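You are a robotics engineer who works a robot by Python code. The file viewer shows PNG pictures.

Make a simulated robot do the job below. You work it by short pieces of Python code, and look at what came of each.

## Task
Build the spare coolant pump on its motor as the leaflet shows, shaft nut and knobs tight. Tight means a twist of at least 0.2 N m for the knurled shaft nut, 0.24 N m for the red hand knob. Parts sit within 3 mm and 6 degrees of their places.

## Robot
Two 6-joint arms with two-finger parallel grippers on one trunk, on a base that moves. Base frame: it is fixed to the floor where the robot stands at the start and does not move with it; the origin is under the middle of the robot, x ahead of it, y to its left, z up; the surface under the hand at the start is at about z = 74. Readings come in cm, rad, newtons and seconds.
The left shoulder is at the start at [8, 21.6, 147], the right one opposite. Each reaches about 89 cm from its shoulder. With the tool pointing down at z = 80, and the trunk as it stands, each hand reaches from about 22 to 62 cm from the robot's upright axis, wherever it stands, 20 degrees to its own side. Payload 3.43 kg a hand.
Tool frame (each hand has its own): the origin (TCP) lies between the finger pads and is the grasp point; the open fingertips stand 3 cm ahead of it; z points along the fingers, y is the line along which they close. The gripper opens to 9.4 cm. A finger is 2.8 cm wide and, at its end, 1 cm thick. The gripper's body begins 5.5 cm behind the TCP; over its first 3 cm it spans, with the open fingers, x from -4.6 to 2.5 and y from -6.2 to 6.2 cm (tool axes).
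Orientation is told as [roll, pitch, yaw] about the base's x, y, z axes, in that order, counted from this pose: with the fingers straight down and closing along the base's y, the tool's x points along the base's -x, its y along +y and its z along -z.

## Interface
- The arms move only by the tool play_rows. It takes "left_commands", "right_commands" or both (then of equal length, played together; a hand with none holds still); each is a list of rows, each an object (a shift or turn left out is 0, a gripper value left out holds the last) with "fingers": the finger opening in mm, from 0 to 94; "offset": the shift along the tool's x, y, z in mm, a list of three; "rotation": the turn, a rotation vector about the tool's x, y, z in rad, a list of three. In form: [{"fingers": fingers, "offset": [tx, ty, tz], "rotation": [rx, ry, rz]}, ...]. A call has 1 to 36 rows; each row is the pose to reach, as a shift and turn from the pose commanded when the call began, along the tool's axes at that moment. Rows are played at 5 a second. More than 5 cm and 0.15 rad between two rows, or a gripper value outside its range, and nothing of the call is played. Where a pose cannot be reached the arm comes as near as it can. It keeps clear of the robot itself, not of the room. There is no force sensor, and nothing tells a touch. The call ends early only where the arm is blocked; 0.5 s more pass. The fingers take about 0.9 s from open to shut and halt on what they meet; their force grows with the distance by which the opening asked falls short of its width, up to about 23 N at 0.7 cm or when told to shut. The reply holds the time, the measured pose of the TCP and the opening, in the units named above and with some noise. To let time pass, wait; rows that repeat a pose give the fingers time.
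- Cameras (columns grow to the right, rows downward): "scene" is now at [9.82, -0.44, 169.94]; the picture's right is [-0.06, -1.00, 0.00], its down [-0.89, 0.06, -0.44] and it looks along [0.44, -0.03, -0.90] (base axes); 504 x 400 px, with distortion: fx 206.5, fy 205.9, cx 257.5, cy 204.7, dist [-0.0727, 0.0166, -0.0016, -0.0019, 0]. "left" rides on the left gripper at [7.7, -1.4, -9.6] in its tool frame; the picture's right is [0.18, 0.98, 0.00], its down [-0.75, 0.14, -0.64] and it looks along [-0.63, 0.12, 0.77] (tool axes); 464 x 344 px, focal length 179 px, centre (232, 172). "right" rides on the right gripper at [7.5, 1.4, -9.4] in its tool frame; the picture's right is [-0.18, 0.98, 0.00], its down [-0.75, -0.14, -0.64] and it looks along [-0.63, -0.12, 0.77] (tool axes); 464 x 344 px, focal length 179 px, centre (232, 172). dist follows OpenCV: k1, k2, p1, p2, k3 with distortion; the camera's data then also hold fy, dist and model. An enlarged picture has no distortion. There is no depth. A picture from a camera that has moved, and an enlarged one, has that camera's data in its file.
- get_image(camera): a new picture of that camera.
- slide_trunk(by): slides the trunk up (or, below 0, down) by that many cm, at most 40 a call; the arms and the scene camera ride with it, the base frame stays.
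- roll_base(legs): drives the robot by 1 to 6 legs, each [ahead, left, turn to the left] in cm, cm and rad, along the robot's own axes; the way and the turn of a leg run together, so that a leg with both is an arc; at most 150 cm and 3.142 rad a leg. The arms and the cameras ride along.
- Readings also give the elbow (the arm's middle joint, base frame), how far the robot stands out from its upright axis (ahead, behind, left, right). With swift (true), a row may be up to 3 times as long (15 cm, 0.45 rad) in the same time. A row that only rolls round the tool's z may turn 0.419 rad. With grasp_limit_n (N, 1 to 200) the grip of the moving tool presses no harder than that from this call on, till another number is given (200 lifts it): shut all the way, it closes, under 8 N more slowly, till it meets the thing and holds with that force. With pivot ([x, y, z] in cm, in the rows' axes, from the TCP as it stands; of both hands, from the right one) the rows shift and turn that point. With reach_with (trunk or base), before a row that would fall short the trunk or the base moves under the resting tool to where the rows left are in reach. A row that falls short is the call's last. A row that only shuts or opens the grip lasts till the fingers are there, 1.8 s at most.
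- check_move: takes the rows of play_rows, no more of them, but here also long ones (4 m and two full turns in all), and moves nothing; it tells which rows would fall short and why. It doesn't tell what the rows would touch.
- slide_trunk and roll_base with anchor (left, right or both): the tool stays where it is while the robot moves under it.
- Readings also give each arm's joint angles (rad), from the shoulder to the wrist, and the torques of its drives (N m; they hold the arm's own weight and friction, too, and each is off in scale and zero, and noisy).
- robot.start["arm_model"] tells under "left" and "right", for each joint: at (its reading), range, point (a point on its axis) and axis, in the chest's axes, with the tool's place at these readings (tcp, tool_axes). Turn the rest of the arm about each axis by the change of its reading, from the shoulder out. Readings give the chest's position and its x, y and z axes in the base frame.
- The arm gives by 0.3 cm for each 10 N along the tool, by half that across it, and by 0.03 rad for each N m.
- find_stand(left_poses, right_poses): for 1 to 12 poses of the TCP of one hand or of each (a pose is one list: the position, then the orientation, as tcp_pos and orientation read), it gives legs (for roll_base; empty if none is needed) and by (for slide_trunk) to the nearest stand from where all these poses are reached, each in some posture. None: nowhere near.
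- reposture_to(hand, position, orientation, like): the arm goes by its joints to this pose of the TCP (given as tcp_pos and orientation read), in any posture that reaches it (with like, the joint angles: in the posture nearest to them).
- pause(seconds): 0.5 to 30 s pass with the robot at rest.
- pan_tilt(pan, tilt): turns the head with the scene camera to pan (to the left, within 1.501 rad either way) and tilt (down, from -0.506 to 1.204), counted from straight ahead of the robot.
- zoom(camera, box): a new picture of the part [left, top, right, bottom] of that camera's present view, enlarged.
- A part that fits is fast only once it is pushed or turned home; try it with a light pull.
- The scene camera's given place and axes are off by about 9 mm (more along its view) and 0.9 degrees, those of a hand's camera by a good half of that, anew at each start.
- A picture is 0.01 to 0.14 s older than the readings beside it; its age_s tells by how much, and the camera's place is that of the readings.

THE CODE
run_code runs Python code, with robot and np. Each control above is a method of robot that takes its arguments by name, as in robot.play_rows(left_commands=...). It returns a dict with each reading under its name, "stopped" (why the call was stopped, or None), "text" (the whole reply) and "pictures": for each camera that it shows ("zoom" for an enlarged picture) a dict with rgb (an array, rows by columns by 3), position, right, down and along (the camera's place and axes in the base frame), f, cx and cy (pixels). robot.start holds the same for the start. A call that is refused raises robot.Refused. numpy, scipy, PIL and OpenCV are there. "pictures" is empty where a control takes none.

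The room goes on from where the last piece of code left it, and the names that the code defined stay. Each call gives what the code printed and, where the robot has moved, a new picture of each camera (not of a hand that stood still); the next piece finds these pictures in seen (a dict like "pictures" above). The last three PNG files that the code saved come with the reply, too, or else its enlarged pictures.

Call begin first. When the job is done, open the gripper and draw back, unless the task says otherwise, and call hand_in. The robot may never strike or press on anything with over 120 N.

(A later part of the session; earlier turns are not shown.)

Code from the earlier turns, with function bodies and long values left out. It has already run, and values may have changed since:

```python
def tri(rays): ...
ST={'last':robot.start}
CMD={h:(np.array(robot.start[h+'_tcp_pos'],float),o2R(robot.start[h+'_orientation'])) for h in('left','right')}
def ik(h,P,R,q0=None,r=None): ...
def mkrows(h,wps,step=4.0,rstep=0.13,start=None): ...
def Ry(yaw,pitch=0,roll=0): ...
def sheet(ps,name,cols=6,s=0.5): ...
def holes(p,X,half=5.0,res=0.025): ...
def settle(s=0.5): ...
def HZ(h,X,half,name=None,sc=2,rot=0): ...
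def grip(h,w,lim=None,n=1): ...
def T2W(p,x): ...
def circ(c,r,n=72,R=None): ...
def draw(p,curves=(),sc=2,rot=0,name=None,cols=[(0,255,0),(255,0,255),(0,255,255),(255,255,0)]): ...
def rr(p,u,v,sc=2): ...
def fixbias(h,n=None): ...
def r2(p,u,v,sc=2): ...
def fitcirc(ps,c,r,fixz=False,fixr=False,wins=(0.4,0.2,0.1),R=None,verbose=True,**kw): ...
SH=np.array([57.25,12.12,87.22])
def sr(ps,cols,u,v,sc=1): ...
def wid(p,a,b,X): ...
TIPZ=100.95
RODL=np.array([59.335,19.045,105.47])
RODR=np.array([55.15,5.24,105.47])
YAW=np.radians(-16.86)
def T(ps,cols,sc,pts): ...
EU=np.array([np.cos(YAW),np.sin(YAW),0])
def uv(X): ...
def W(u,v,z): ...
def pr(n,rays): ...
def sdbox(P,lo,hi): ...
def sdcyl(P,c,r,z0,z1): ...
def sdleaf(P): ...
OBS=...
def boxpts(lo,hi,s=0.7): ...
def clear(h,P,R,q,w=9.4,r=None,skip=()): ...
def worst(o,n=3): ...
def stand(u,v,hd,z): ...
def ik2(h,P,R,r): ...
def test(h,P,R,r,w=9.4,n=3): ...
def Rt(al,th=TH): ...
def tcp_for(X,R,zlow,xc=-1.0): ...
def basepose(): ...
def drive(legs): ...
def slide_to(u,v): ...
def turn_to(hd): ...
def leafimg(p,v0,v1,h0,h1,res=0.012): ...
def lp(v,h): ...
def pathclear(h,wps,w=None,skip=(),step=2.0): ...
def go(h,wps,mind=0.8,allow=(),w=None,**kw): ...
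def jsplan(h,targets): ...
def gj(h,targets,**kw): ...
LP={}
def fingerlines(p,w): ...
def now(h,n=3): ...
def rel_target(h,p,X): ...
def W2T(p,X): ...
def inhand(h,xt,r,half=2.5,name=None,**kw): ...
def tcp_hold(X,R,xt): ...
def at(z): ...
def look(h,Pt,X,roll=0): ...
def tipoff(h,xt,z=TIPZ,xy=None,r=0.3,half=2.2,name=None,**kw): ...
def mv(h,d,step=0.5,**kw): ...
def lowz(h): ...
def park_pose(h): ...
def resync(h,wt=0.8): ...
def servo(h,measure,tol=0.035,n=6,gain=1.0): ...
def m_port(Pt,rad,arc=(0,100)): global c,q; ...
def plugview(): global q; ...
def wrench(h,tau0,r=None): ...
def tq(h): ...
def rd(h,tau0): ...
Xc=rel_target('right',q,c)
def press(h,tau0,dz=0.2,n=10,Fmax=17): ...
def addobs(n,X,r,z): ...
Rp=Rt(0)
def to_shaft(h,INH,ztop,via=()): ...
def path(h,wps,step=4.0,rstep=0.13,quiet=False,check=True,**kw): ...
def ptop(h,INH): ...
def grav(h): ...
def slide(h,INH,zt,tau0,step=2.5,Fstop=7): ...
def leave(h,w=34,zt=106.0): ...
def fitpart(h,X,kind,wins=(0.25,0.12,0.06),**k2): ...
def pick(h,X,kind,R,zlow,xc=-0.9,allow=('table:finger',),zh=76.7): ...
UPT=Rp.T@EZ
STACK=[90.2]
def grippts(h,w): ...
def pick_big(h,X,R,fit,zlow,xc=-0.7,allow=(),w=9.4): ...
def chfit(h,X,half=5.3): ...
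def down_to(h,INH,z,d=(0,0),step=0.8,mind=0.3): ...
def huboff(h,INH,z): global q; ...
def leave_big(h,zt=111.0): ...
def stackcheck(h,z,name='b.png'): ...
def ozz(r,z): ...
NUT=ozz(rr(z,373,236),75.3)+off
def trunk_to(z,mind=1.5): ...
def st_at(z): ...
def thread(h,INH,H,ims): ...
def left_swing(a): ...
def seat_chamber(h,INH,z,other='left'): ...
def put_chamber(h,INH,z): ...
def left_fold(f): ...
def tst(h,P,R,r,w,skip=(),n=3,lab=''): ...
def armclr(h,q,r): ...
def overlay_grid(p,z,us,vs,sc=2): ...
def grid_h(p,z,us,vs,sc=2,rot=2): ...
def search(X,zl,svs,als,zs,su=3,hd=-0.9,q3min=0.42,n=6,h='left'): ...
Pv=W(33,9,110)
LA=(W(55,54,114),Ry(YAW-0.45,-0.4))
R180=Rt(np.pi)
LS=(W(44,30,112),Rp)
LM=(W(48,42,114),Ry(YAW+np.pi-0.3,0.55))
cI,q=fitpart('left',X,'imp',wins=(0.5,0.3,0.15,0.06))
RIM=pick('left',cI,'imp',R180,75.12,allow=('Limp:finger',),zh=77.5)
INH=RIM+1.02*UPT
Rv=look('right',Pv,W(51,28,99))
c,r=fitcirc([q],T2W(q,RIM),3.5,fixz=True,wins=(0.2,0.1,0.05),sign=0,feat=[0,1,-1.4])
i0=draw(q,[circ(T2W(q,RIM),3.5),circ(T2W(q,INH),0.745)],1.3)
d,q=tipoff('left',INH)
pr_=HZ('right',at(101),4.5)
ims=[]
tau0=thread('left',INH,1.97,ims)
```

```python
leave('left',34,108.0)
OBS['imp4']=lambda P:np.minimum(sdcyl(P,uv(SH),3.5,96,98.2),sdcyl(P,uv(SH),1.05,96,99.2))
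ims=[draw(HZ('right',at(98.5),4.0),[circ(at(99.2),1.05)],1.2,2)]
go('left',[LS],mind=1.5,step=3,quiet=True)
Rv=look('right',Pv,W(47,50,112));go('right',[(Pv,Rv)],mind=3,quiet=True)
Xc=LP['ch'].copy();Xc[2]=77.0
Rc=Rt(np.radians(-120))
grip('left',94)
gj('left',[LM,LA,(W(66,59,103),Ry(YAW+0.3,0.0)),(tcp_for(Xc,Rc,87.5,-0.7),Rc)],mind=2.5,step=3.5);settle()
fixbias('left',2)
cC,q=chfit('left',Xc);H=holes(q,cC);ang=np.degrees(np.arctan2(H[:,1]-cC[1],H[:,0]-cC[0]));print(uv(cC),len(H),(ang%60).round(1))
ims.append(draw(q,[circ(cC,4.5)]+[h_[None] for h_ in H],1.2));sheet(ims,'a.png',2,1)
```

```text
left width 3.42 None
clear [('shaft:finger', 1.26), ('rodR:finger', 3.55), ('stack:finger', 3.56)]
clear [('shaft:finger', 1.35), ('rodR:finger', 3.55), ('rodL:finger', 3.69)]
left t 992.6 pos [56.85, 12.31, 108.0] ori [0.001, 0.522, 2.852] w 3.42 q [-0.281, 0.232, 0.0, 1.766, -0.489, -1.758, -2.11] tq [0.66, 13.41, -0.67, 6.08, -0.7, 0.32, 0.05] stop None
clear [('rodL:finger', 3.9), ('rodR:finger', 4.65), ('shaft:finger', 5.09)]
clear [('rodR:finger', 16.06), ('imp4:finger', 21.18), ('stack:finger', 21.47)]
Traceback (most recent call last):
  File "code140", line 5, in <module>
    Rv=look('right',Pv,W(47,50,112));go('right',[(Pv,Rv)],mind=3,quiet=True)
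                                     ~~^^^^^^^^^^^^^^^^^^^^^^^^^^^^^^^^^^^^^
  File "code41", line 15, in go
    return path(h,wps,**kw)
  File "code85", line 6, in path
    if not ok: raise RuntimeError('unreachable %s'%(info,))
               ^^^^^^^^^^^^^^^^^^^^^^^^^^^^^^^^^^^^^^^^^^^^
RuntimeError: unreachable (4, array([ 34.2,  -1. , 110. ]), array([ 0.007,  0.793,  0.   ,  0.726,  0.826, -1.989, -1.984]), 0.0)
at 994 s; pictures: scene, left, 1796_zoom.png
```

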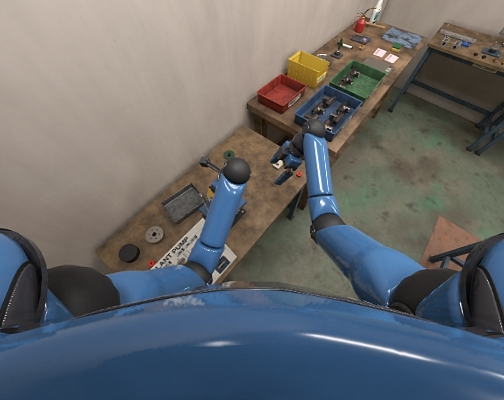

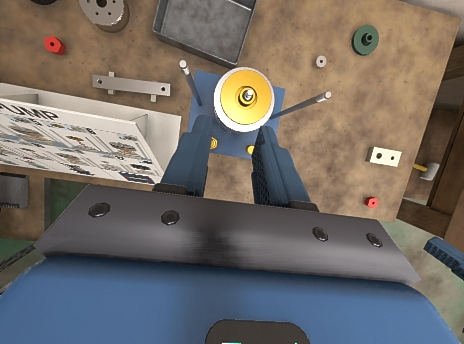

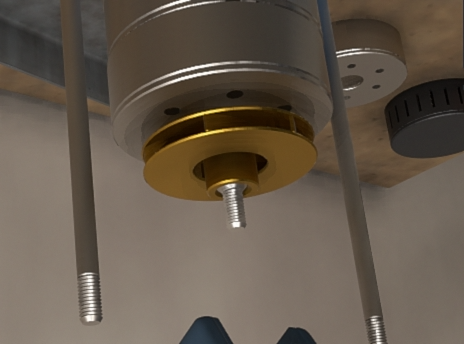

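```python
RvL=look('right',Pv,W(50,48,111));RvS=look('right',Pv,W(51,28,99));go('right',[(Pv,RvL)],mind=3,quiet=True)
Xc=LP['ch'].copy();Xc[2]=77.0
Rc=Rt(np.radians(-120))
grip('left',94)
gj('left',[LM,LA,(W(66,59,103),Ry(YAW+0.3,0.0)),(tcp_for(Xc,Rc,87.5,-0.7),Rc)],mind=2.5,step=3.5);settle()
fixbias('left',2)
cC,q=chfit('left',Xc);H=holes(q,cC);ang=np.degrees(np.arctan2(H[:,1]-cC[1],H[:,0]-cC[0]));print(uv(cC),len(H),(ang%60).round(1))
ims.append(draw(q,[circ(cC,4.5)]+[h_[None] for h_ in H],1.2));sheet(ims,'a.png',2,1)
```

```text
clear [('rodR:finger', 16.36), ('imp4:finger', 21.5), ('stack:finger', 21.77)]
left width 9.33 None
clear [('rodL:finger', 5.44), ('rodR:finger', 7.26), ('leaflet:finger', 7.94)]
left t 1007.4 pos [85.07, 37.41, 90.87] ori [0.0, 0.53, 0.751] w 9.33 q [0.939, 0.55, 0.0, 0.726, 0.44, -1.578, 0.941] tq [0.47, 17.24, -0.68, 5.29, 0.44, -0.33, 0.03] stop None
bias left 2 [ 0.0509  0.0372  0.1032 -0.0013  0.0038 -0.0008] [0.005 0.1   0.031 0.003 0.001 0.001]
chamber [84.382 36.875 77.   ] 1.149 outer [-0.002 -0.001] 4.449
[70.06 59.76 77.  ] 6 [25.5 25.5 25.5 25.5 25.4 25.5]
at 1008 s; pictures: scene, right, left, a.png
```

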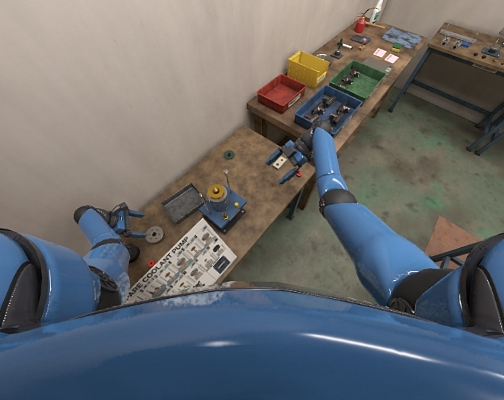

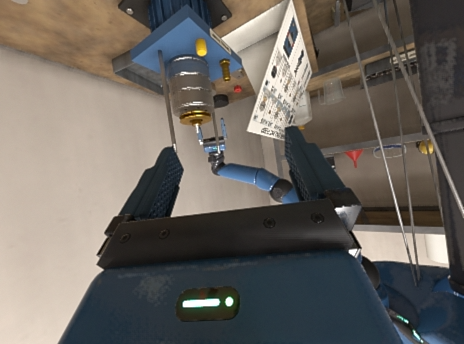

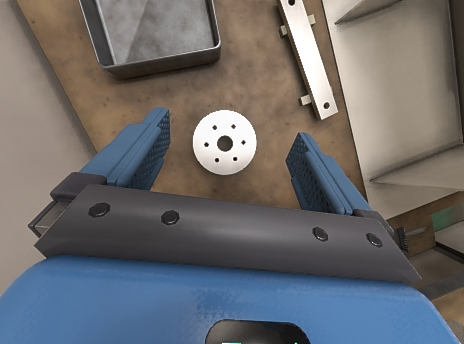

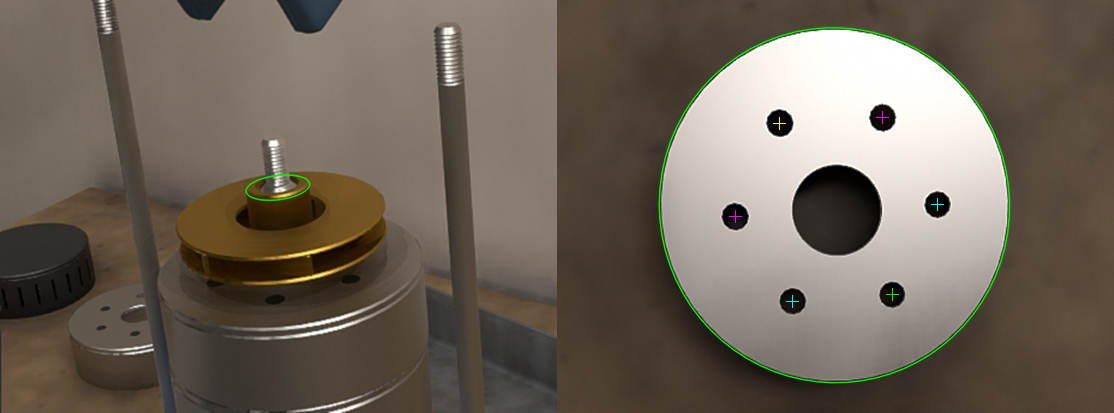

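```python
Rc=Rt(np.radians(-107.6));OBS.pop('Lch');addobs('Lch',cC,4.5,77)
for z in(144,143,142.5,142,141):
    print(z)
    for zl in(79,75.2): test('left',tcp_for(cC,Rc,zl,-0.7),Rc,stand(2.5,60.2,-0.901,z),9.4,5)
```

```text
144
   [70.33 60.62 82.3 ] [ 0.963  0.488  0.     0.756  0.488 -1.464  1.094] 0.0 [('Lch:finger', 2.01), ('leaflet:arm', 4.07), ('table:finger', 5.0), ('Lcap:hand', 7.43), ('Lcap:finger', 7.94)]
   [70.33 60.62 78.5 ] [ 0.963  0.698  0.     0.218  0.529 -1.174  0.929] 0.12 [('Lch:finger', 0.2), ('table:finger', 1.2), ('Lcap:hand', 3.7), ('Lch:hand', 5.23), ('Lcap:finger', 5.81)]
143
   [70.33 60.62 82.3 ] [ 0.963  0.468  0.     0.825  0.486 -1.506  1.116] 0.0 [('Lch:finger', 2.01), ('leaflet:arm', 3.03), ('table:finger', 5.0), ('Lcap:hand', 7.43), ('Lcap:finger', 7.94)]
   [70.33 60.62 78.5 ] [ 0.963  0.589  0.     0.472  0.504 -1.303  1.006] 0.0 [('Lch:finger', 0.2), ('table:finger', 1.2), ('Lcap:hand', 3.7), ('Lch:hand', 5.23), ('leaflet:arm', 5.27)]
142.5
   [70.33 60.62 82.3 ] [ 0.963  0.459  0.     0.856  0.485 -1.526  1.127] 0.0 [('Lch:finger', 2.01), ('leaflet:arm', 2.49), ('table:finger', 5.0), ('Lcap:hand', 7.43), ('Lcap:finger', 7.94)]
   [70.33 60.62 78.5 ] [ 0.963  0.562  0.     0.542  0.499 -1.341  1.027] 0.0 [('Lch:finger', 0.2), ('table:finger', 1.2), ('Lcap:hand', 3.7), ('leaflet:arm', 4.35), ('Lch:hand', 5.23)]
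142
   [70.33 60.62 82.3 ] [ 0.963  0.451  0.     0.886  0.485 -1.546  1.137] 0.0 [('leaflet:arm', 1.98), ('Lch:finger', 2.01), ('table:finger', 5.0), ('Lcap:hand', 7.43), ('Lcap:finger', 7.94)]
   [70.33 60.62 78.5 ] [ 0.963  0.541  0.     0.599  0.495 -1.372  1.044] 0.0 [('Lch:finger', 0.2), ('table:finger', 1.2), ('leaflet:arm', 3.56), ('Lcap:hand', 3.7), ('Lch:hand', 5.23)]
141
   [70.33 60.62 82.3 ] [ 0.963  0.437  0.     0.941  0.485 -1.582  1.157] 0.0 [('leaflet:arm', 0.98), ('Lch:finger', 2.01), ('table:finger', 5.0), ('Lcap:hand', 7.43), ('Lcap:finger', 7.94)]
   [70.33 60.62 78.5 ] [ 0.963  0.508  0.     0.693  0.49  -1.426  1.074] 0.0 [('Lch:finger', 0.2), ('table:finger', 1.2), ('leaflet:arm', 2.13), ('Lcap:hand', 3.7), ('Lch:hand', 5.23)]
at 1008 s; pictures: none, as the robot has not moved
```

```python
go('left',[(tcp_for(cC,Rc,87.2,-0.7),Rc)],step=1.5,quiet=True)
trunk_to(142.7,mind=1.2);settle();print(now('left',4),now('right'))
INH=pick_big('left',cC,Rc,chfit,75.2,allow=('Lch:finger',));print(INH,now('left',4))
```

```text
clear [('leaflet:arm', 9.02), ('wall:arm', 9.7), ('wall:hand', 9.75)]
chest [19.86, 57.03, 142.73] [-75.9, 8.1] None
[('Lch:finger', 2.54), ('leaflet:arm', 2.55), ('table:finger', 5.53), ('Lcap:hand', 7.96)] [('rodR:finger', 15.92), ('plate:finger', 16.78), ('stack:finger', 18.23)]
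chamber [84.353 36.939 77.   ] 1.153 outer [0.002 0.001] 4.465
clear [('Lch:finger', 2.01), ('leaflet:arm', 2.71), ('table:finger', 5.0)]
left t 1011.4 pos [84.81, 37.59, 82.22] ori [-0.004, 0.519, 0.963] w 9.33 q [0.956, 0.459, 0.0, 0.85, 0.483, -1.517, 1.124] tq [0.87, 15.31, -0.61, 5.81, 0.45, -0.21, -0.03] stop None
chamber [84.343 36.915 77.   ] 1.151 outer [0.002 0.001] 4.459
chamber [84.383 36.964 77.   ] 1.158 outer [0.005 0.004] 4.488
  err [ 0.02  0.03 -0.84] across -0.001
chamber [84.382 36.916 77.   ] 1.155 outer [0.007 0.004] 4.481
  low 77.0 [-0.2  0.2 -0.2] across 0.004
chamber [84.371 36.871 77.   ] 1.152 outer [0.007 0.008] 4.467
  low 76.63 [-0.2  0.2 -0.2] across 0.046
chamber [84.358 36.852 77.   ] 1.158 outer [0.007 0.008] 4.491
  low 75.21 [-0.2  0.3  0.1] [ 0.13 -0.06  1.81]
left width 8.83 None
chamber [84.358 36.755 80.009] 1.161 outer [-0.003 -0.002] 4.49
chamber [84.36  36.758 79.998] 1.162 outer [-0.005 -0.005] 4.492
in hand [0.121 0.003 1.801] shift [-0.009  0.003 -0.005] [0.  0.  3.5]
[0.12140749 0.0025336  1.80072229] [('Lch:finger', 1.21), ('leaflet:arm', 2.88), ('table:finger', 4.21), ('Lcap:hand', 6.63)]
at 1022 s; pictures: scene, right, left, a.png
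```

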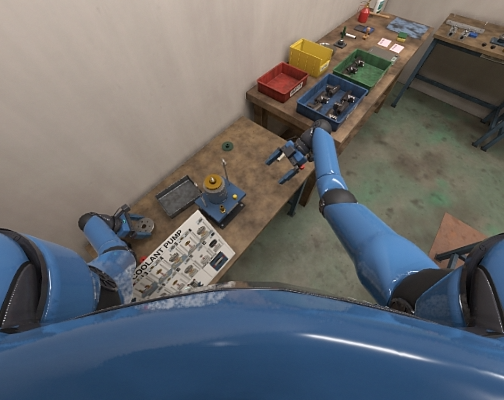

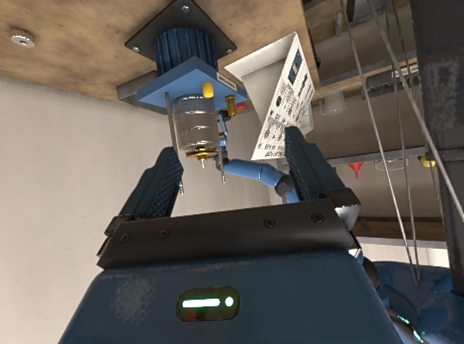

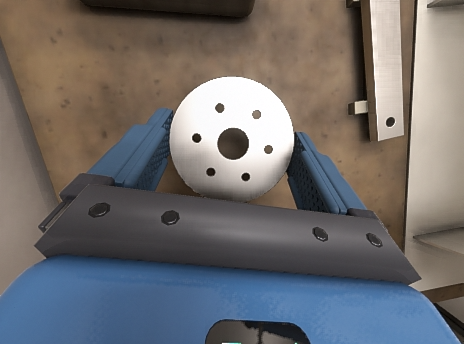

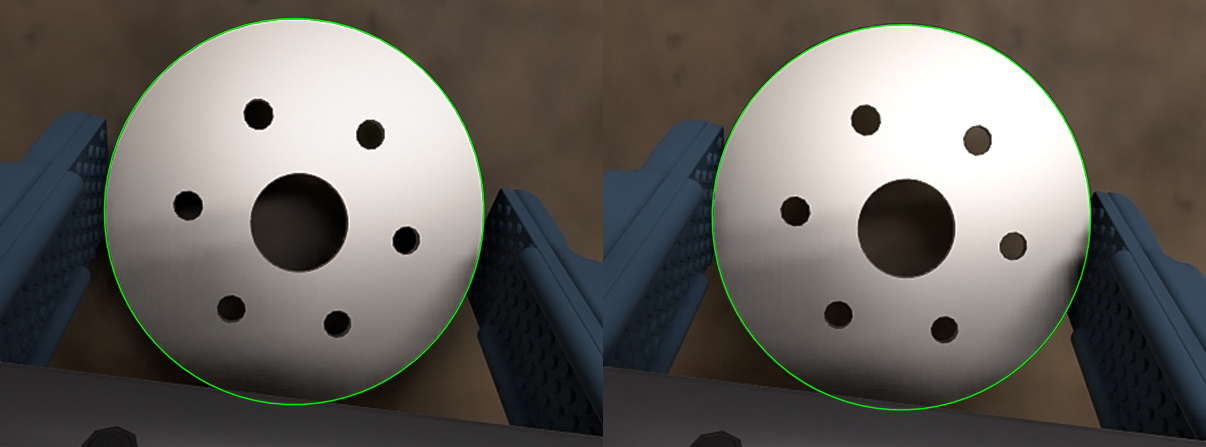

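```python
OBS.pop('Lch');trunk_to(150.37,mind=1.0);settle()
def level_route(al0,pts):
    wps=[];a0=al0;P0=CMD['left'][0]
    for (u_,v_,z,al) in pts:
        P1=W(u_,v_,z);n=max(1,int(np.ceil(abs(al-a0)/20)))
        for k in range(1,n+1): wps.append((P0+(P1-P0)*k/n,Rt(np.radians(a0+(al-a0)*k/n))))
        P0,a0=P1,al
    return wps
def dry(h,wps,w=None,step=3.0):
    items=mkrows(h,wps,step,0.25);q_=np.array(ST['last'][h+'_joint angles']);w=w or ST['last'][h+'_gripper_width']
    for row,P,R in items:
        q_,e=ik(h,P,R,q0=q_);print(uv(P).round(1),q_[[0,1,3,4,5,6]].round(2),e,worst(clear(h,P,R,q_,w),2))
LEV=[(67,60,91,-150),(66,60,91,-180),(66,58,97,-230),(66,54,106,-270),(62,46,113,-330),(50,34,113.5,-360)]
wps=level_route(-107.6,LEV);dry('left',wps)
```

```text
chest [20.05, 56.93, 150.39] [-83.5, 0.5] None
[69.2 60.5 89.8] [ 0.93  0.51  0.75  0.43 -1.58  0.92] 0.0 [('wall:arm', 9.69), ('wall:hand', 10.23)]
[68.1 60.2 90.4] [ 0.9   0.54  0.73  0.36 -1.65  0.73] 0.0 [('wall:arm', 8.81), ('wall:hand', 9.67)]
[67. 60. 91.] [ 0.85  0.55  0.73  0.28 -1.73  0.55] 0.0 [('wall:arm', 8.41), ('wall:hand', 9.76)]
[66.8 60.  91. ] [ 0.83  0.57  0.69  0.23 -1.74  0.44] 0.0 [('wall:arm', 8.09), ('wall:hand', 9.76)]
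[66.5 60.  91. ] [ 0.81  0.59  0.66  0.18 -1.74  0.34] 0.0 [('wall:arm', 7.91), ('wall:hand', 9.96)]
[66.2 60.  91. ] [ 0.78  0.6   0.65  0.12 -1.75  0.24] 0.0 [('wall:arm', 7.89), ('wall:hand', 10.36)]
[66. 60. 91.] [ 0.76  0.6   0.65  0.07 -1.76  0.14] 0.0 [('wall:arm', 8.04), ('wall:hand', 10.97)]
[66.  59.7 92. ] [ 0.72  0.58  0.71  0.02 -1.81  0.03] 0.0 [('wall:arm', 8.15), ('wall:hand', 10.58)]
[66.  59.3 93. ] [ 0.69  0.56  0.77 -0.04 -1.86 -0.08] 0.0 [('wall:arm', 8.49), ('wall:hand', 10.45)]
[66. 59. 94.] [ 0.65  0.54  0.84 -0.1  -1.9  -0.2 ] 0.0 [('wall:arm', 9.01), ('wall:hand', 10.57)]
[66.  58.7 95. ] [ 0.62  0.52  0.92 -0.16 -1.93 -0.32] 0.0 [('wall:arm', 9.73), ('wall:hand', 10.94)]
[66.  58.3 96. ] [ 0.58  0.49  0.99 -0.22 -1.96 -0.45] 0.0 [('wall:arm', 10.64), ('leaflet:arm', 11.33)]
[66. 58. 97.] [ 0.55  0.46  1.07 -0.28 -1.98 -0.58] 0.0 [('leaflet:arm', 10.88), ('wall:arm', 11.72)]
[66.  57.  99.2] [ 0.51  0.44  1.17 -0.34 -2.01 -0.74] 0.51 [('leaflet:arm', 10.79), ('wall:arm', 13.03)]
[ 66.   56.  101.5] [ 0.46  0.41  1.26 -0.41 -2.01 -0.9 ] 1.37 [('leaflet:arm', 10.69), ('leaflet:finger', 13.82)]
[ 66.   55.  103.8] [ 0.42  0.38  1.36 -0.47 -2.01 -1.08] 1.92 [('leaflet:arm', 10.69), ('leaflet:finger', 14.31)]
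[ 66.  54. 106.] [ 0.39  0.36  1.48 -0.52 -2.01 -1.25] 2.17 [('leaflet:arm', 10.88), ('leaflet:finger', 14.81)]
[ 65.3  52.7 107.2] [ 0.34  0.32  1.58 -0.55 -2.01 -1.4 ] 1.75 [('leaflet:arm', 10.89), ('leaflet:finger', 14.48)]
[ 64.7  51.3 108.3] [ 0.29  0.29  1.67 -0.57 -2.01 -1.55] 1.2 [('leaflet:arm', 11.17), ('rodL:hand', 14.14)]
[ 64.   50.  109.5] [ 0.25  0.26  1.76 -0.58 -2.01 -1.7 ] 0.57 [('leaflet:arm', 11.67), ('rodL:hand', 13.55)]
[ 63.3  48.7 110.7] [ 0.21  0.24  1.84 -0.58 -2.   -1.85] 0.0 [('leaflet:arm', 12.26), ('rodL:hand', 13.27)]
[ 62.7  47.3 111.8] [ 0.18  0.22  1.91 -0.57 -1.98 -1.99] 0.0 [('leaflet:arm', 12.77), ('rodL:hand', 12.95)]
[ 62.  46. 113.] [ 0.15  0.2   1.98 -0.54 -1.95 -2.13] 0.0 [('rodL:hand', 12.79), ('leaflet:arm', 13.33)]
[ 60.   44.  113.1] [ 0.08  0.18  2.01 -0.54 -1.95 -2.16] 0.0 [('rodL:hand', 11.5), ('rodL:finger', 12.03)]
[ 58.   42.  113.2] [ 0.02  0.17  2.03 -0.53 -1.95 -2.18] 0.0 [('rodL:finger', 9.53), ('rodL:hand', 10.86)]
[ 56.   40.  113.2] [-0.05  0.16  2.05 -0.53 -1.95 -2.19] 0.0 [('rodL:finger', 7.29), ('rodL:hand', 10.87)]
[ 54.   38.  113.3] [-0.12  0.15  2.06 -0.52 -1.95 -2.21] 0.0 [('rodL:finger', 5.9), ('shaft:finger', 10.63)]
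[ 52.   36.  113.4] [-0.18  0.15  2.06 -0.52 -1.94 -2.23] 0.0 [('rodL:finger', 5.9), ('shaft:finger', 9.44)]
[ 50.   34.  113.5] [-0.24  0.15  2.06 -0.51 -1.93 -2.25] 0.0 [('rodL:finger', 5.44), ('rodR:finger', 8.63)]
at 1024 s; pictures: scene, right, left
```

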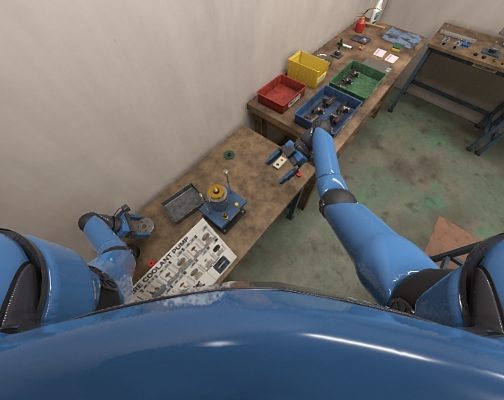

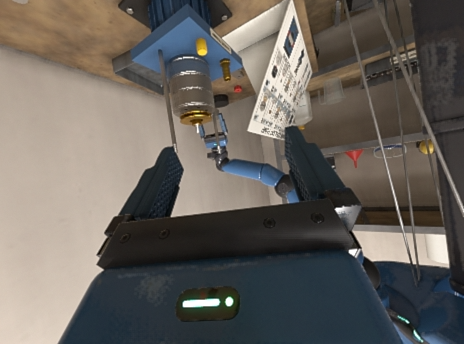

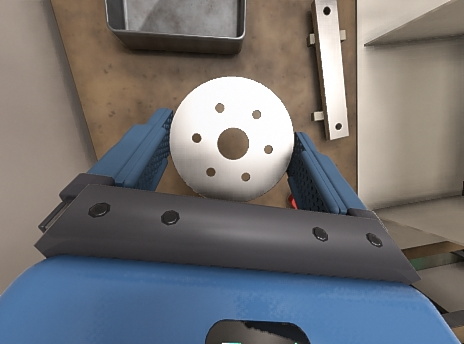

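```python
LEV=[(67,60,91,-150),(66,60,91,-180),(66,58,92.5,-230),(66,55,98,-270),(65,52,105,-310),(62,46,112,-345),(54,36,113,-360)]
wps=level_route(-107.6,LEV)+[(tcp_hold(at(109.6),Rp,INH),Rp)]
go('left',wps,mind=1.8,step=3,rstep=0.12);settle();fixbias('left',1)
go('right',[(Pv,RvS)],mind=3,quiet=True)
q=HZ('left',CMD['left'][0]+CMD['left'][1]@INH,5.3)
c,r=fitcirc([q],T2W(q,INH),1.15,fixz=True,wins=(0.15,0.08),sign=0);print(W2T(q,c).round(3),INH.round(3))
i0=draw(q,[circ(T2W(q,INH),4.5),circ(T2W(q,INH),1.15)]+[circ(T2W(q,INH)+2.5*np.array([np.cos(a),np.sin(a),0]),0.33) for a in np.radians(13.1+60*np.arange(6))],1.3)
d,q=tipoff('left',INH)
sheet([i0,draw(q,[],1.3),draw(HZ('right',at(103),7.5),[circ(T2W(q,INH),4.5)],1.3,2)],'a.png',2,1)
```

```text
clear [('rodL:finger', 2.68), ('rodR:finger', 2.77), ('shaft:finger', 7.58)]
left t 1035.7 pos [56.19, 12.41, 111.17] ori [-0.001, 0.52, 2.845] w 8.83 q [-0.295, 0.26, 0.0, 1.836, -0.504, -1.85, -2.149] tq [0.2, 15.24, -0.7, 6.93, -0.96, 0.55, 0.06] stop None
bias left 1 [-0.0885 -0.0241  0.0712  0.0019  0.0032 -0.0018] [0. 0. 0. 0. 0. 0.]
clear [('rodR:finger', 16.73), ('imp4:finger', 21.77), ('stack:finger', 21.97)]
c [ 57.076  12.159 109.658] r 1.165 n 59 mad 0.002 inl 0.95
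[ 1.150e-01 -1.000e-03  1.797e+00] [0.121 0.003 1.801]
c [ 57.21   12.104 100.95 ] r 0.303 n 60 mad 0.002 inl 1.0
target - part [ 0.128 -0.049 -8.708]
at 1038 s; pictures: scene, right, left, a.png
```

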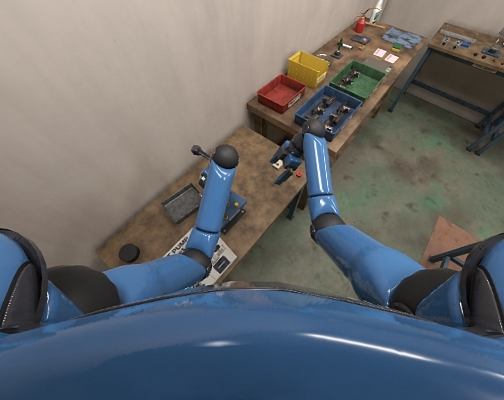

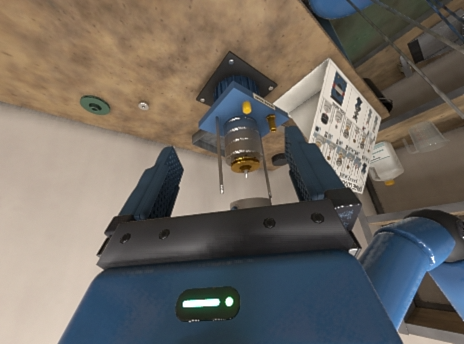

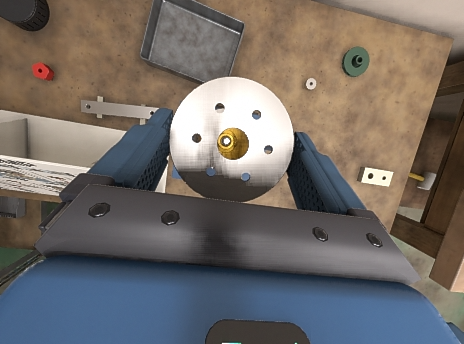

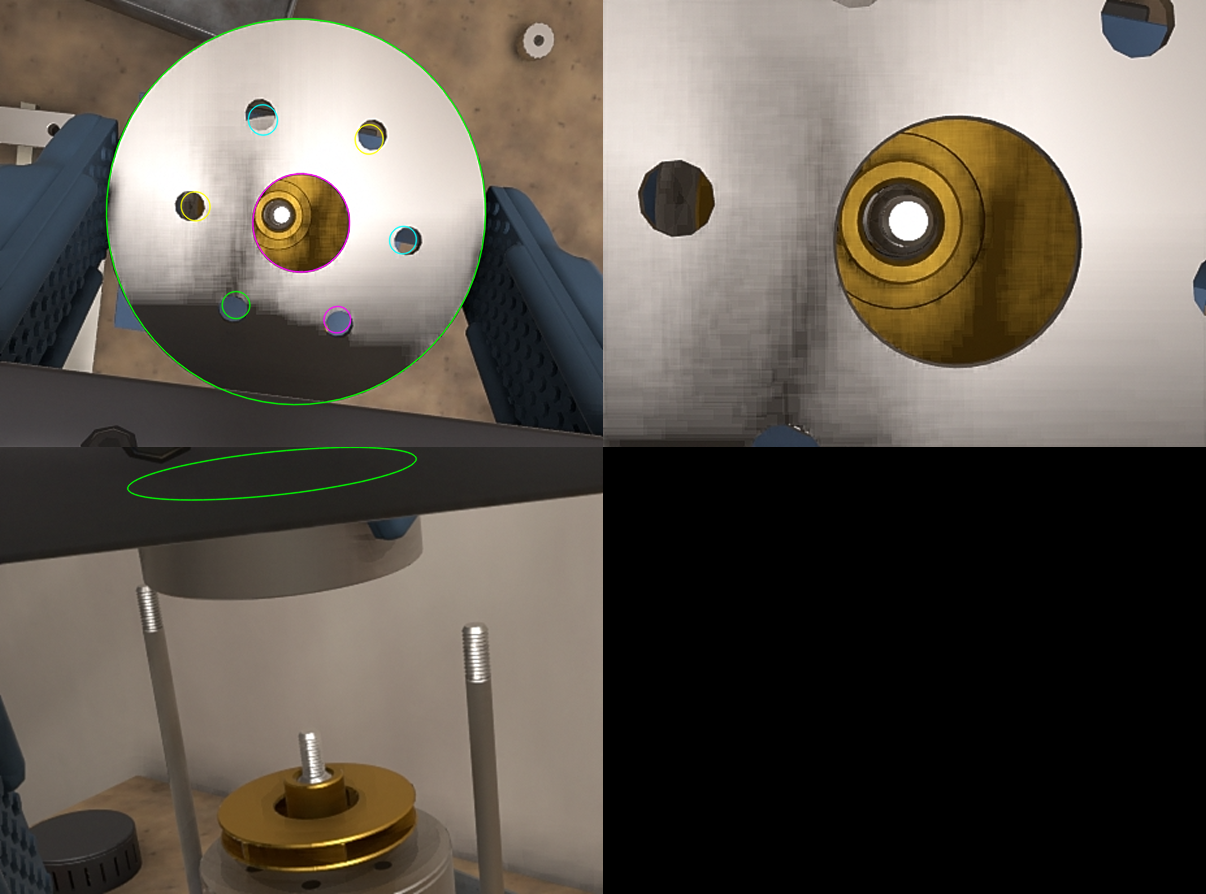

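```python
put_chamber('left',INH,99.2)
```

```text
c [ 57.21   12.104 100.95 ] r 0.303 n 60 mad 0.002 inl 1.0
target - part [ 0.128 -0.049 -8.708]
clear [('rodR:finger', 1.21), ('rodL:finger', 1.3), ('shaft:finger', 4.43)]
c [ 57.177  12.088 100.95 ] r 0.306 n 60 mad 0.001 inl 1.0
target - part [-0.01  -0.041 -3.582]
clear [('rodR:finger', 0.82), ('rodL:finger', 0.97), ('imp4:finger', 2.0)]
cmd z 103.27 [56.44, 12.33, 103.09] [ 0.4 -0.1 -0.3]
c [ 57.21   12.114 100.95 ] r 0.302 n 60 mad 0.002 inl 1.0
target - part [-0.039  0.038 -0.724]
clear [('rodR:finger', 0.83), ('rodL:finger', 0.97), ('imp4:finger', 0.99)]
cmd z 101.81 [56.54, 12.35, 101.74] [-0.1  0.5  0.2]
c [ 57.171  12.122 100.95 ] r 0.304 n 60 mad 0.001 inl 1.0
target - part [-0.123  0.026  0.716]
c [ 57.157  12.086 100.95 ] r 0.302 n 60 mad 0.001 inl 1.0
target - part [-0.038  0.025  0.923]
  top 99.91 meas [57.25 12.08 99.82] [-0.1  0.1  0.1]
  top 99.77 meas [57.16 12.01 99.69] [ 0.1  0.  -0.2]
  top 99.63 meas [57.35 12.21 99.56] [-0.1  0.   0.2]
  top 99.44 meas [57.35 12.18 99.36] [-0.1  0.1  0.2]
  top 99.29 meas [57.21 12.05 99.21] [-1.5  0.6 -4.8]
  top 99.22 meas [57.19 12.07 99.21] [-1.7  1.2 -7.4]
c [ 57.151  12.072 100.95 ] r 0.301 n 60 mad 0.002 inl 1.0
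target - part [6.200e-02 1.000e-03 1.697e+00]
at 1051 s; pictures: scene, left, a.png
```

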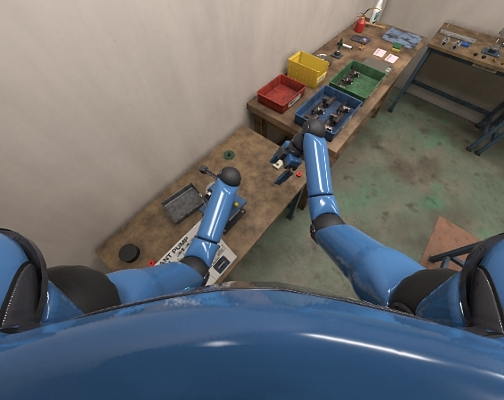

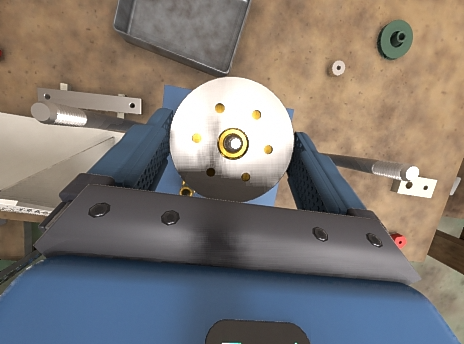

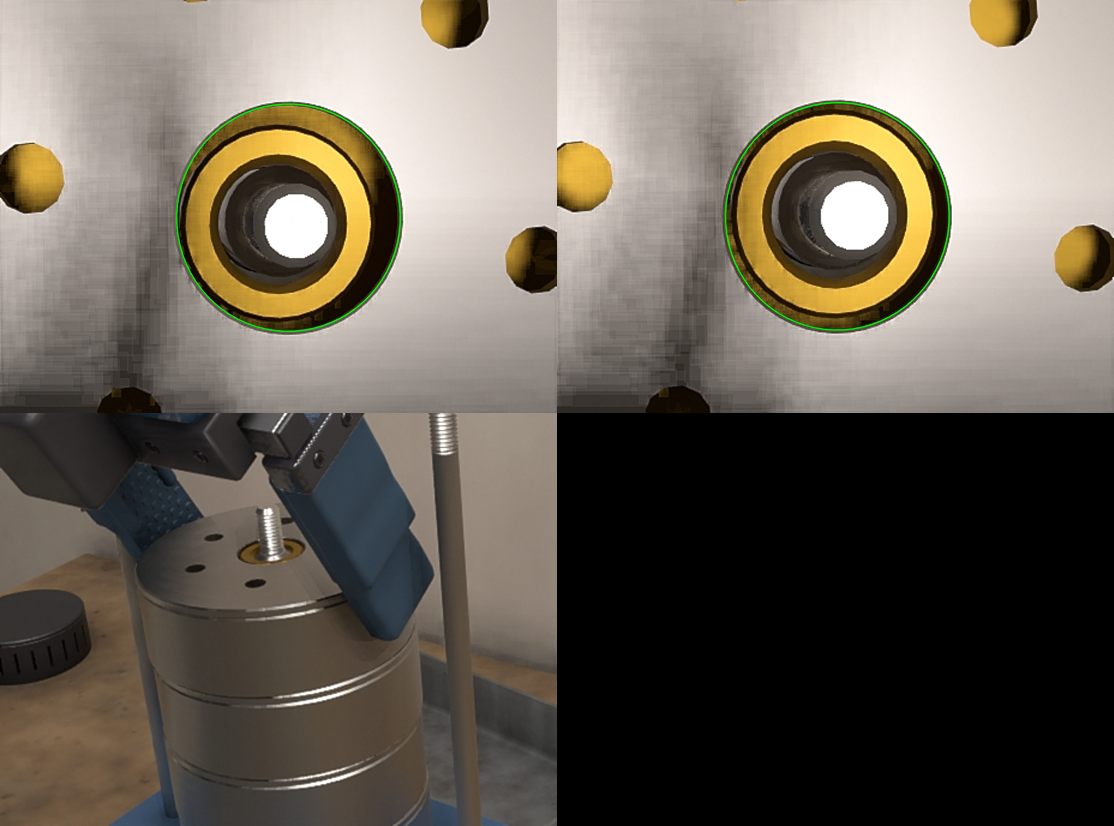

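```python
OBS.pop('imp4');leave_big('left'); STACK[0]=99.2; stackcheck('left',99.2)
print(NUT,uv(NUT))
pn1=HZ('left',NUT,2.0);pn2=HZ('right',NUT,2.0)
sheet([draw(pn1,[NUT[None]],1.4),draw(pn2,[NUT[None]],1.4,2)],'a.png',2,1)
```

```text
left width 9.4 None
clear [('rodR:finger', 0.54), ('rodL:finger', 0.69), ('stack:finger', 2.64)]
clear [('rodR:finger', 0.58), ('rodL:finger', 0.73), ('shaft:finger', 4.43)]
left t 1056.1 pos [56.22, 12.46, 110.81] ori [0.005, 0.525, 2.851] w 9.4 q [-0.297, 0.253, 0.0, 1.831, -0.503, -1.834, -2.142] tq [0.95, 13.48, -0.74, 6.12, -0.64, 0.31, 0.0] stop None
c [57.122 12.175 99.2  ] r 4.492 n 60 mad 0.003 inl 0.98
c [ 57.217  12.098 100.95 ] r 0.304 n 60 mad 0.002 inl 1.0
target - part [ 1.119 -0.328 -9.912]
stack centre - tip [-0.096  0.077]
[ 68.32641763 -13.14139666  75.28087113] [69.2   7.24 75.28]
at 1057 s; pictures: scene, left, b.png, a.png
```

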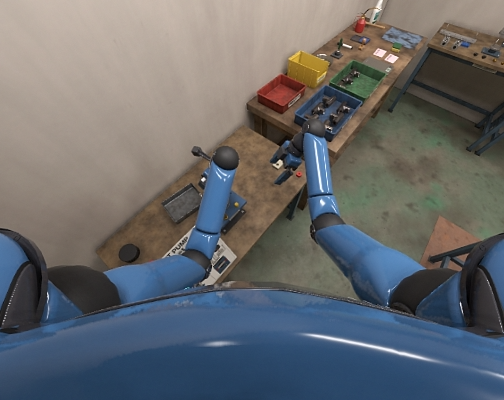

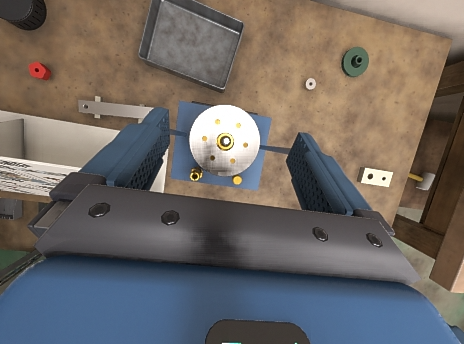

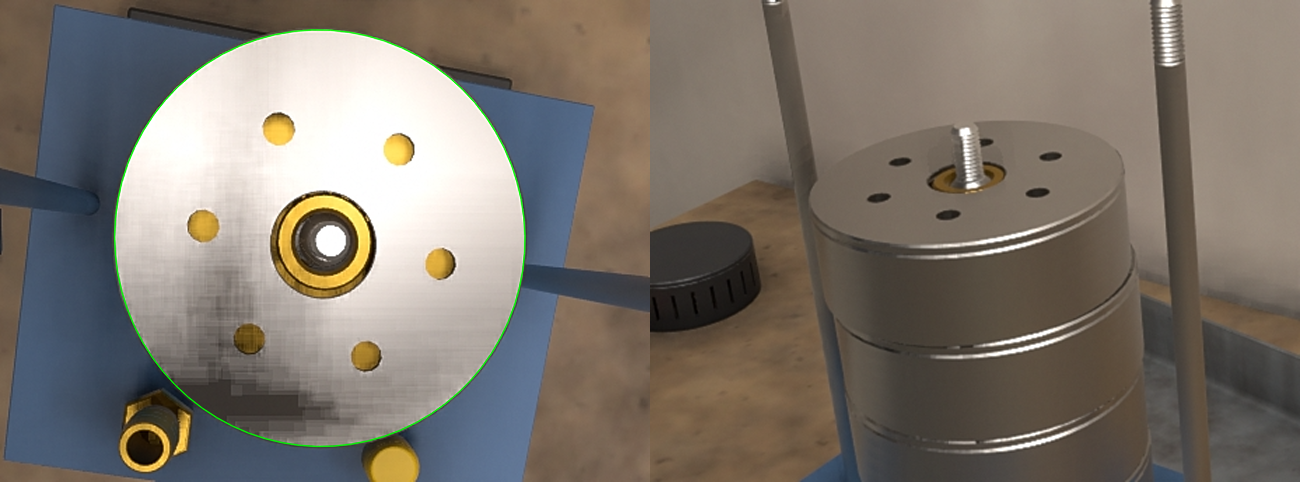

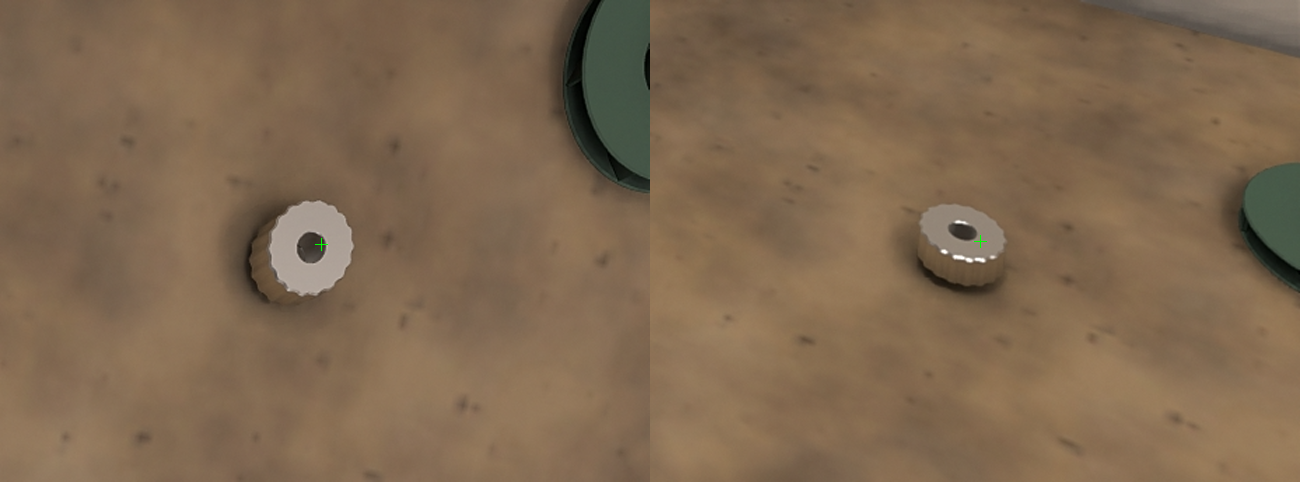

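```python
X,e=tri([rr(pn1,311.5,247,1.4),r2(pn2,962.5-650,231,1.4)]);print(X,e,uv(X))
c,r=fitcirc([pn1,pn2],X,0.44,wins=(0.15,0.08),sign=1);NUT=c.copy()
c2,r2n=fitcirc([pn1],c,1.3,fixz=True,wins=(0.2,0.1),sign=-1)
OBS.pop('nut');addobs('nut',NUT,1.4,NUT[2])
def Rv_(a): return Ry(YAW+a,0)
for st_ in((2.5,10,-0.9,146),(2.5,8,-0.9,145),(2.5,12,-0.9,144)):
    r=stand(*st_);print(st_)
    for z in(84,77.6): test('left',[NUT[0],NUT[1],z],Rv_(-0.2),r,4.0,4)
for st_ in((-3,34,0,150.37),(-6,34,0,150.37),(-10,34,0,150.37),(-14,34,0,150.37)):
    r=stand(*st_);print(st_)
    for h in('left','right'):
        for X,z in((SH,102.6),(SH,107),(RODL,110.5),(RODR,110.5)):
            q_,e=ik(h,np.array([X[0],X[1],z]),Rv_(0),q0=[0,.3,0,1.2,0,-1.3,0],r=r);print('   ',h,z,q_[[0,1,3,5]],e)
```

```text
[ 68.15437771 -12.55629595  75.75194403] [0.008, 0.008] [68.87  7.75 75.75]
c [ 68.143 -12.52   75.792] r 0.449 n 108 mad 0.006 inl 0.99
c [ 68.143 -12.52   75.792] r 1.318 n 59 mad 0.021 inl 0.95
(2.5, 10, -0.9, 146)
   [68.85  7.78 84.  ] [ 0.692  0.309  0.     1.121 -0.    -1.43   0.008] 0.0 [('rodR:arm', 4.07), ('nut:finger', 5.24), ('table:finger', 7.0), ('green:finger', 8.77)]
   [68.85  7.78 77.6 ] [ 0.692  0.412  0.     0.744 -0.    -1.156  0.008] 0.0 [('table:finger', 0.6), ('nut:finger', 0.61), ('rodR:arm', 3.83), ('green:finger', 7.02)]
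(2.5, 8, -0.9, 145)
   [68.85  7.78 84.  ] [ 0.736  0.289  0.     1.183 -0.    -1.471 -0.036] 0.0 [('rodR:arm', 4.83), ('nut:finger', 5.24), ('table:finger', 7.0), ('green:finger', 8.77)]
   [68.85  7.78 77.6 ] [ 0.736  0.371  0.     0.845 -0.    -1.216 -0.036] 0.0 [('table:finger', 0.6), ('nut:finger', 0.61), ('rodR:arm', 4.6), ('green:finger', 7.02)]
(2.5, 12, -0.9, 144)
   [68.85  7.78 84.  ] [ 0.65   0.309  0.     1.185 -0.    -1.494  0.05 ] 0.0 [('rodR:arm', 2.97), ('nut:finger', 5.24), ('table:finger', 7.0), ('stack:arm', 7.74)]
   [68.85  7.78 77.6 ] [ 0.65   0.385  0.     0.858 -0.    -1.243  0.05 ] 0.0 [('table:finger', 0.6), ('nut:finger', 0.61), ('rodR:arm', 2.86), ('green:finger', 7.02)]
(-3, 34, 0, 150.37)
    left 102.6 [-0.534  0.542  1.203 -1.745] 0.0
    left 107 [-0.534  0.559  1.313 -1.872] 0.0
    left 110.5 [-0.41   0.489  1.529 -2.007] 0.63
    left 110.5 [-0.641  0.705  1.163 -1.869] 0.0
    right 102.6 [-0.328  0.393  1.443 -1.837] 0.0
    right 107 [-0.328  0.42   1.543 -1.962] 0.0
    right 110.5 [-0.461  0.524  1.483 -2.007] 0.05
    right 110.5 [-0.183  0.386  1.662 -2.007] 2.06
(-6, 34, 0, 150.37)
    left 102.6 [-0.507  0.632  1.046 -1.679] 0.0
    left 107 [-0.507  0.641  1.168 -1.81 ] 0.0
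    left 110.5 [-0.388  0.568  1.41  -1.978] 0.0
    left 110.5 [-0.611  0.792  1.002 -1.794] 0.0
    right 102.6 [-0.309  0.478  1.309 -1.787] 0.0
    right 107 [-0.309  0.499  1.413 -1.913] 0.0
    right 110.5 [-0.437  0.601  1.352 -1.953] 0.0
    right 110.5 [-0.172  0.476  1.546 -2.007] 0.84
(-10, 34, 0, 150.37)
    left 102.6 [-0.474  0.784  0.769 -1.553] 0.0
    left 107 [-0.474  0.772  0.929 -1.702] 0.0
    left 110.5 [-0.361  0.679  1.211 -1.891] 0.0
    left 110.5 [-0.575  0.946  0.704 -1.649] 0.0
    right 102.6 [-0.288  0.603  1.097 -1.701] 0.0
    right 107 [-0.288  0.615  1.215 -1.83 ] 0.0
    right 110.5 [-0.407  0.715  1.146 -1.861] 0.0
    right 110.5 [-0.159  0.589  1.373 -1.962] 0.0
(-14, 34, 0, 150.37)
    left 102.6 [-0.446  1.062  0.218 -1.269] 0.6
    left 107 [-0.446  0.97   0.544 -1.515] 0.0
    left 110.5 [-0.338  0.813  0.962 -1.775] 0.0
    left 110.5 [-0.543  1.185  0.218 -1.384] 1.05
    right 102.6 [-0.268  0.76   0.814 -1.574] 0.0
    right 107 [-0.268  0.753  0.966 -1.719] 0.0
    right 110.5 [-0.382  0.856  0.879 -1.736] 0.0
    right 110.5 [-0.149  0.711  1.153 -1.864] 0.0
at 1057 s; pictures: none, as the robot has not moved
```

```python
def park(h,via=()):
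    gj(h,list(via)+[park_pose(h)],mind=2,quiet=True)
go('left',[(CMD['left'][0]+[0,0,1.5]-4*EU,None)],step=2,mind=1.5,quiet=True)
park('right');park('left');grip('left',45)
fixbias('left',1);fixbias('right',1);print(now('left'),uv(CMD['left'][0]))
slide_to(2.5,7)
for h in CMD: resync(h);print(now(h))
```

```text
clear [('rodR:finger', 3.48), ('rodL:finger', 3.53), ('shaft:finger', 8.62)]
clear [('rodR:finger', 19.68), ('stack:finger', 21.74), ('plate:finger', 23.05)]
clear [('rodL:finger', 3.12), ('leaflet:finger', 4.95), ('rodR:finger', 5.49)]
left width 4.46 None
bias left 1 [ 0.09   -0.0097 -0.25   -0.0046 -0.0018  0.003 ] [0. 0. 0. 0. 0. 0.]
bias right 1 [-9.000e-04  1.648e-01  1.000e-01  2.200e-03 -1.000e-04 -1.600e-03] [0. 0. 0. 0. 0. 0.]
[('leaflet:finger', 7.17), ('rodL:finger', 12.19), ('leaflet:hand', 14.48)] [ 40.74  45.8  110.75]
left meas-cmd [-0.3  -0.19  0.15] [-0.0006 -0.0012 -0.0026]
right meas-cmd [-0.33  0.13 -0.08] [-0.0003  0.0009 -0.0044]
base [ 5.02   5.52  -1.192] [3.2  6.74 0.  ] -0.898 None
[('rodR:arm', 23.9), ('rodR:hand', 24.63), ('bins:finger', 25.97)]
[('bins:finger', 14.05), ('rbench:finger', 19.96), ('bins:hand', 21.16)]
at 1071 s; pictures: scene, right, left
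```

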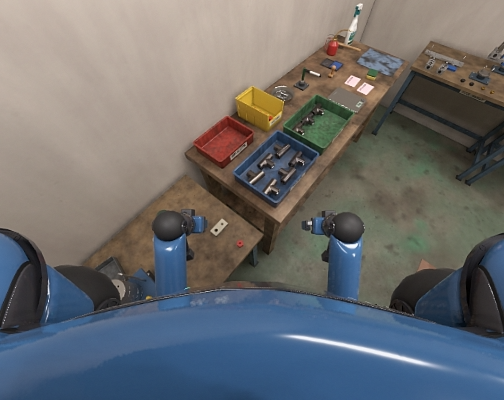

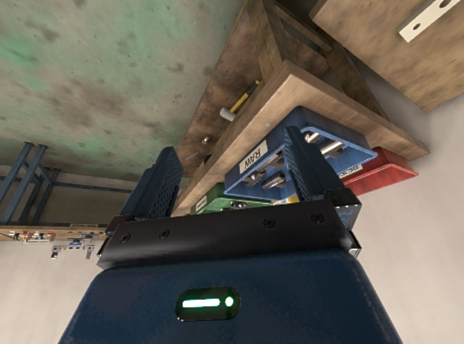

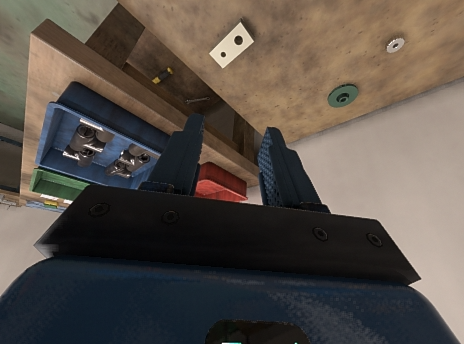

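```python
gj('left',[(W(58,4,104),Ry(YAW-0.3,-0.15)),(np.array([NUT[0],NUT[1],89.0]),Rv_(-0.2))],mind=3,step=3.5)
trunk_to(145.0);settle();fixbias('left',1)
def holefit(h,X,r=0.45,half=1.8,sign=1,**kw):
    q=HZ(h,X,half);c,rr_=fitcirc([q],X,r,fixz=True,wins=(0.3,0.15,0.08),sign=sign,**kw);return c,rr_,q
c,r_,q1=holefit('left',NUT);print(W2T(q1,c).round(3))
go('left',[(np.r_[rel_target('left',q1,c)[:2],79.4],None)],step=1.5);settle()
c,r_,q1=holefit('left',c);x1=W2T(q1,c);print(x1.round(3))
sheet([draw(q1,[circ(c,r_),circ(c,1.33)],2)],'a.png',1,1)
```

```text
clear [('rodR:arm', 7.0), ('nut:finger', 10.24), ('rodR:hand', 11.92)]
left t 1075.3 pos [68.38, -12.76, 88.77] ori [0.004, 0.001, -0.502] w 4.46 q [0.756, 0.272, 0.0, 1.189, -0.005, -1.461, -0.061] tq [0.94, 13.53, -0.66, 6.09, -0.04, -0.02, -0.03] stop None
chest [4.95, 5.7, 145.11] [-78.2, 5.8] None
bias left 1 [ 0.2368 -0.2396 -0.23    0.004  -0.001  -0.0077] [0. 0. 0. 0. 0. 0.]
c [ 68.269 -12.623  75.792] r 0.455 n 60 mad 0.006 inl 1.0
[0.138 0.021 7.705]
clear [('nut:finger', 1.01), ('table:finger', 2.39), ('rodR:arm', 5.19)]
left t 1078.1 pos [68.18, -12.65, 79.57] ori [0.004, 0.001, -0.502] w 4.46 q [0.756, 0.307, 0.0, 1.005, -0.005, -1.312, -0.059] tq [0.61, 13.12, -0.63, 6.04, -0.08, -0.1, -0.01] stop None
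c [ 68.274 -12.624  75.792] r 0.467 n 59 mad 0.003 inl 1.0
[-0.081  0.045  3.704]
at 1079 s; pictures: scene, right, left, a.png
```

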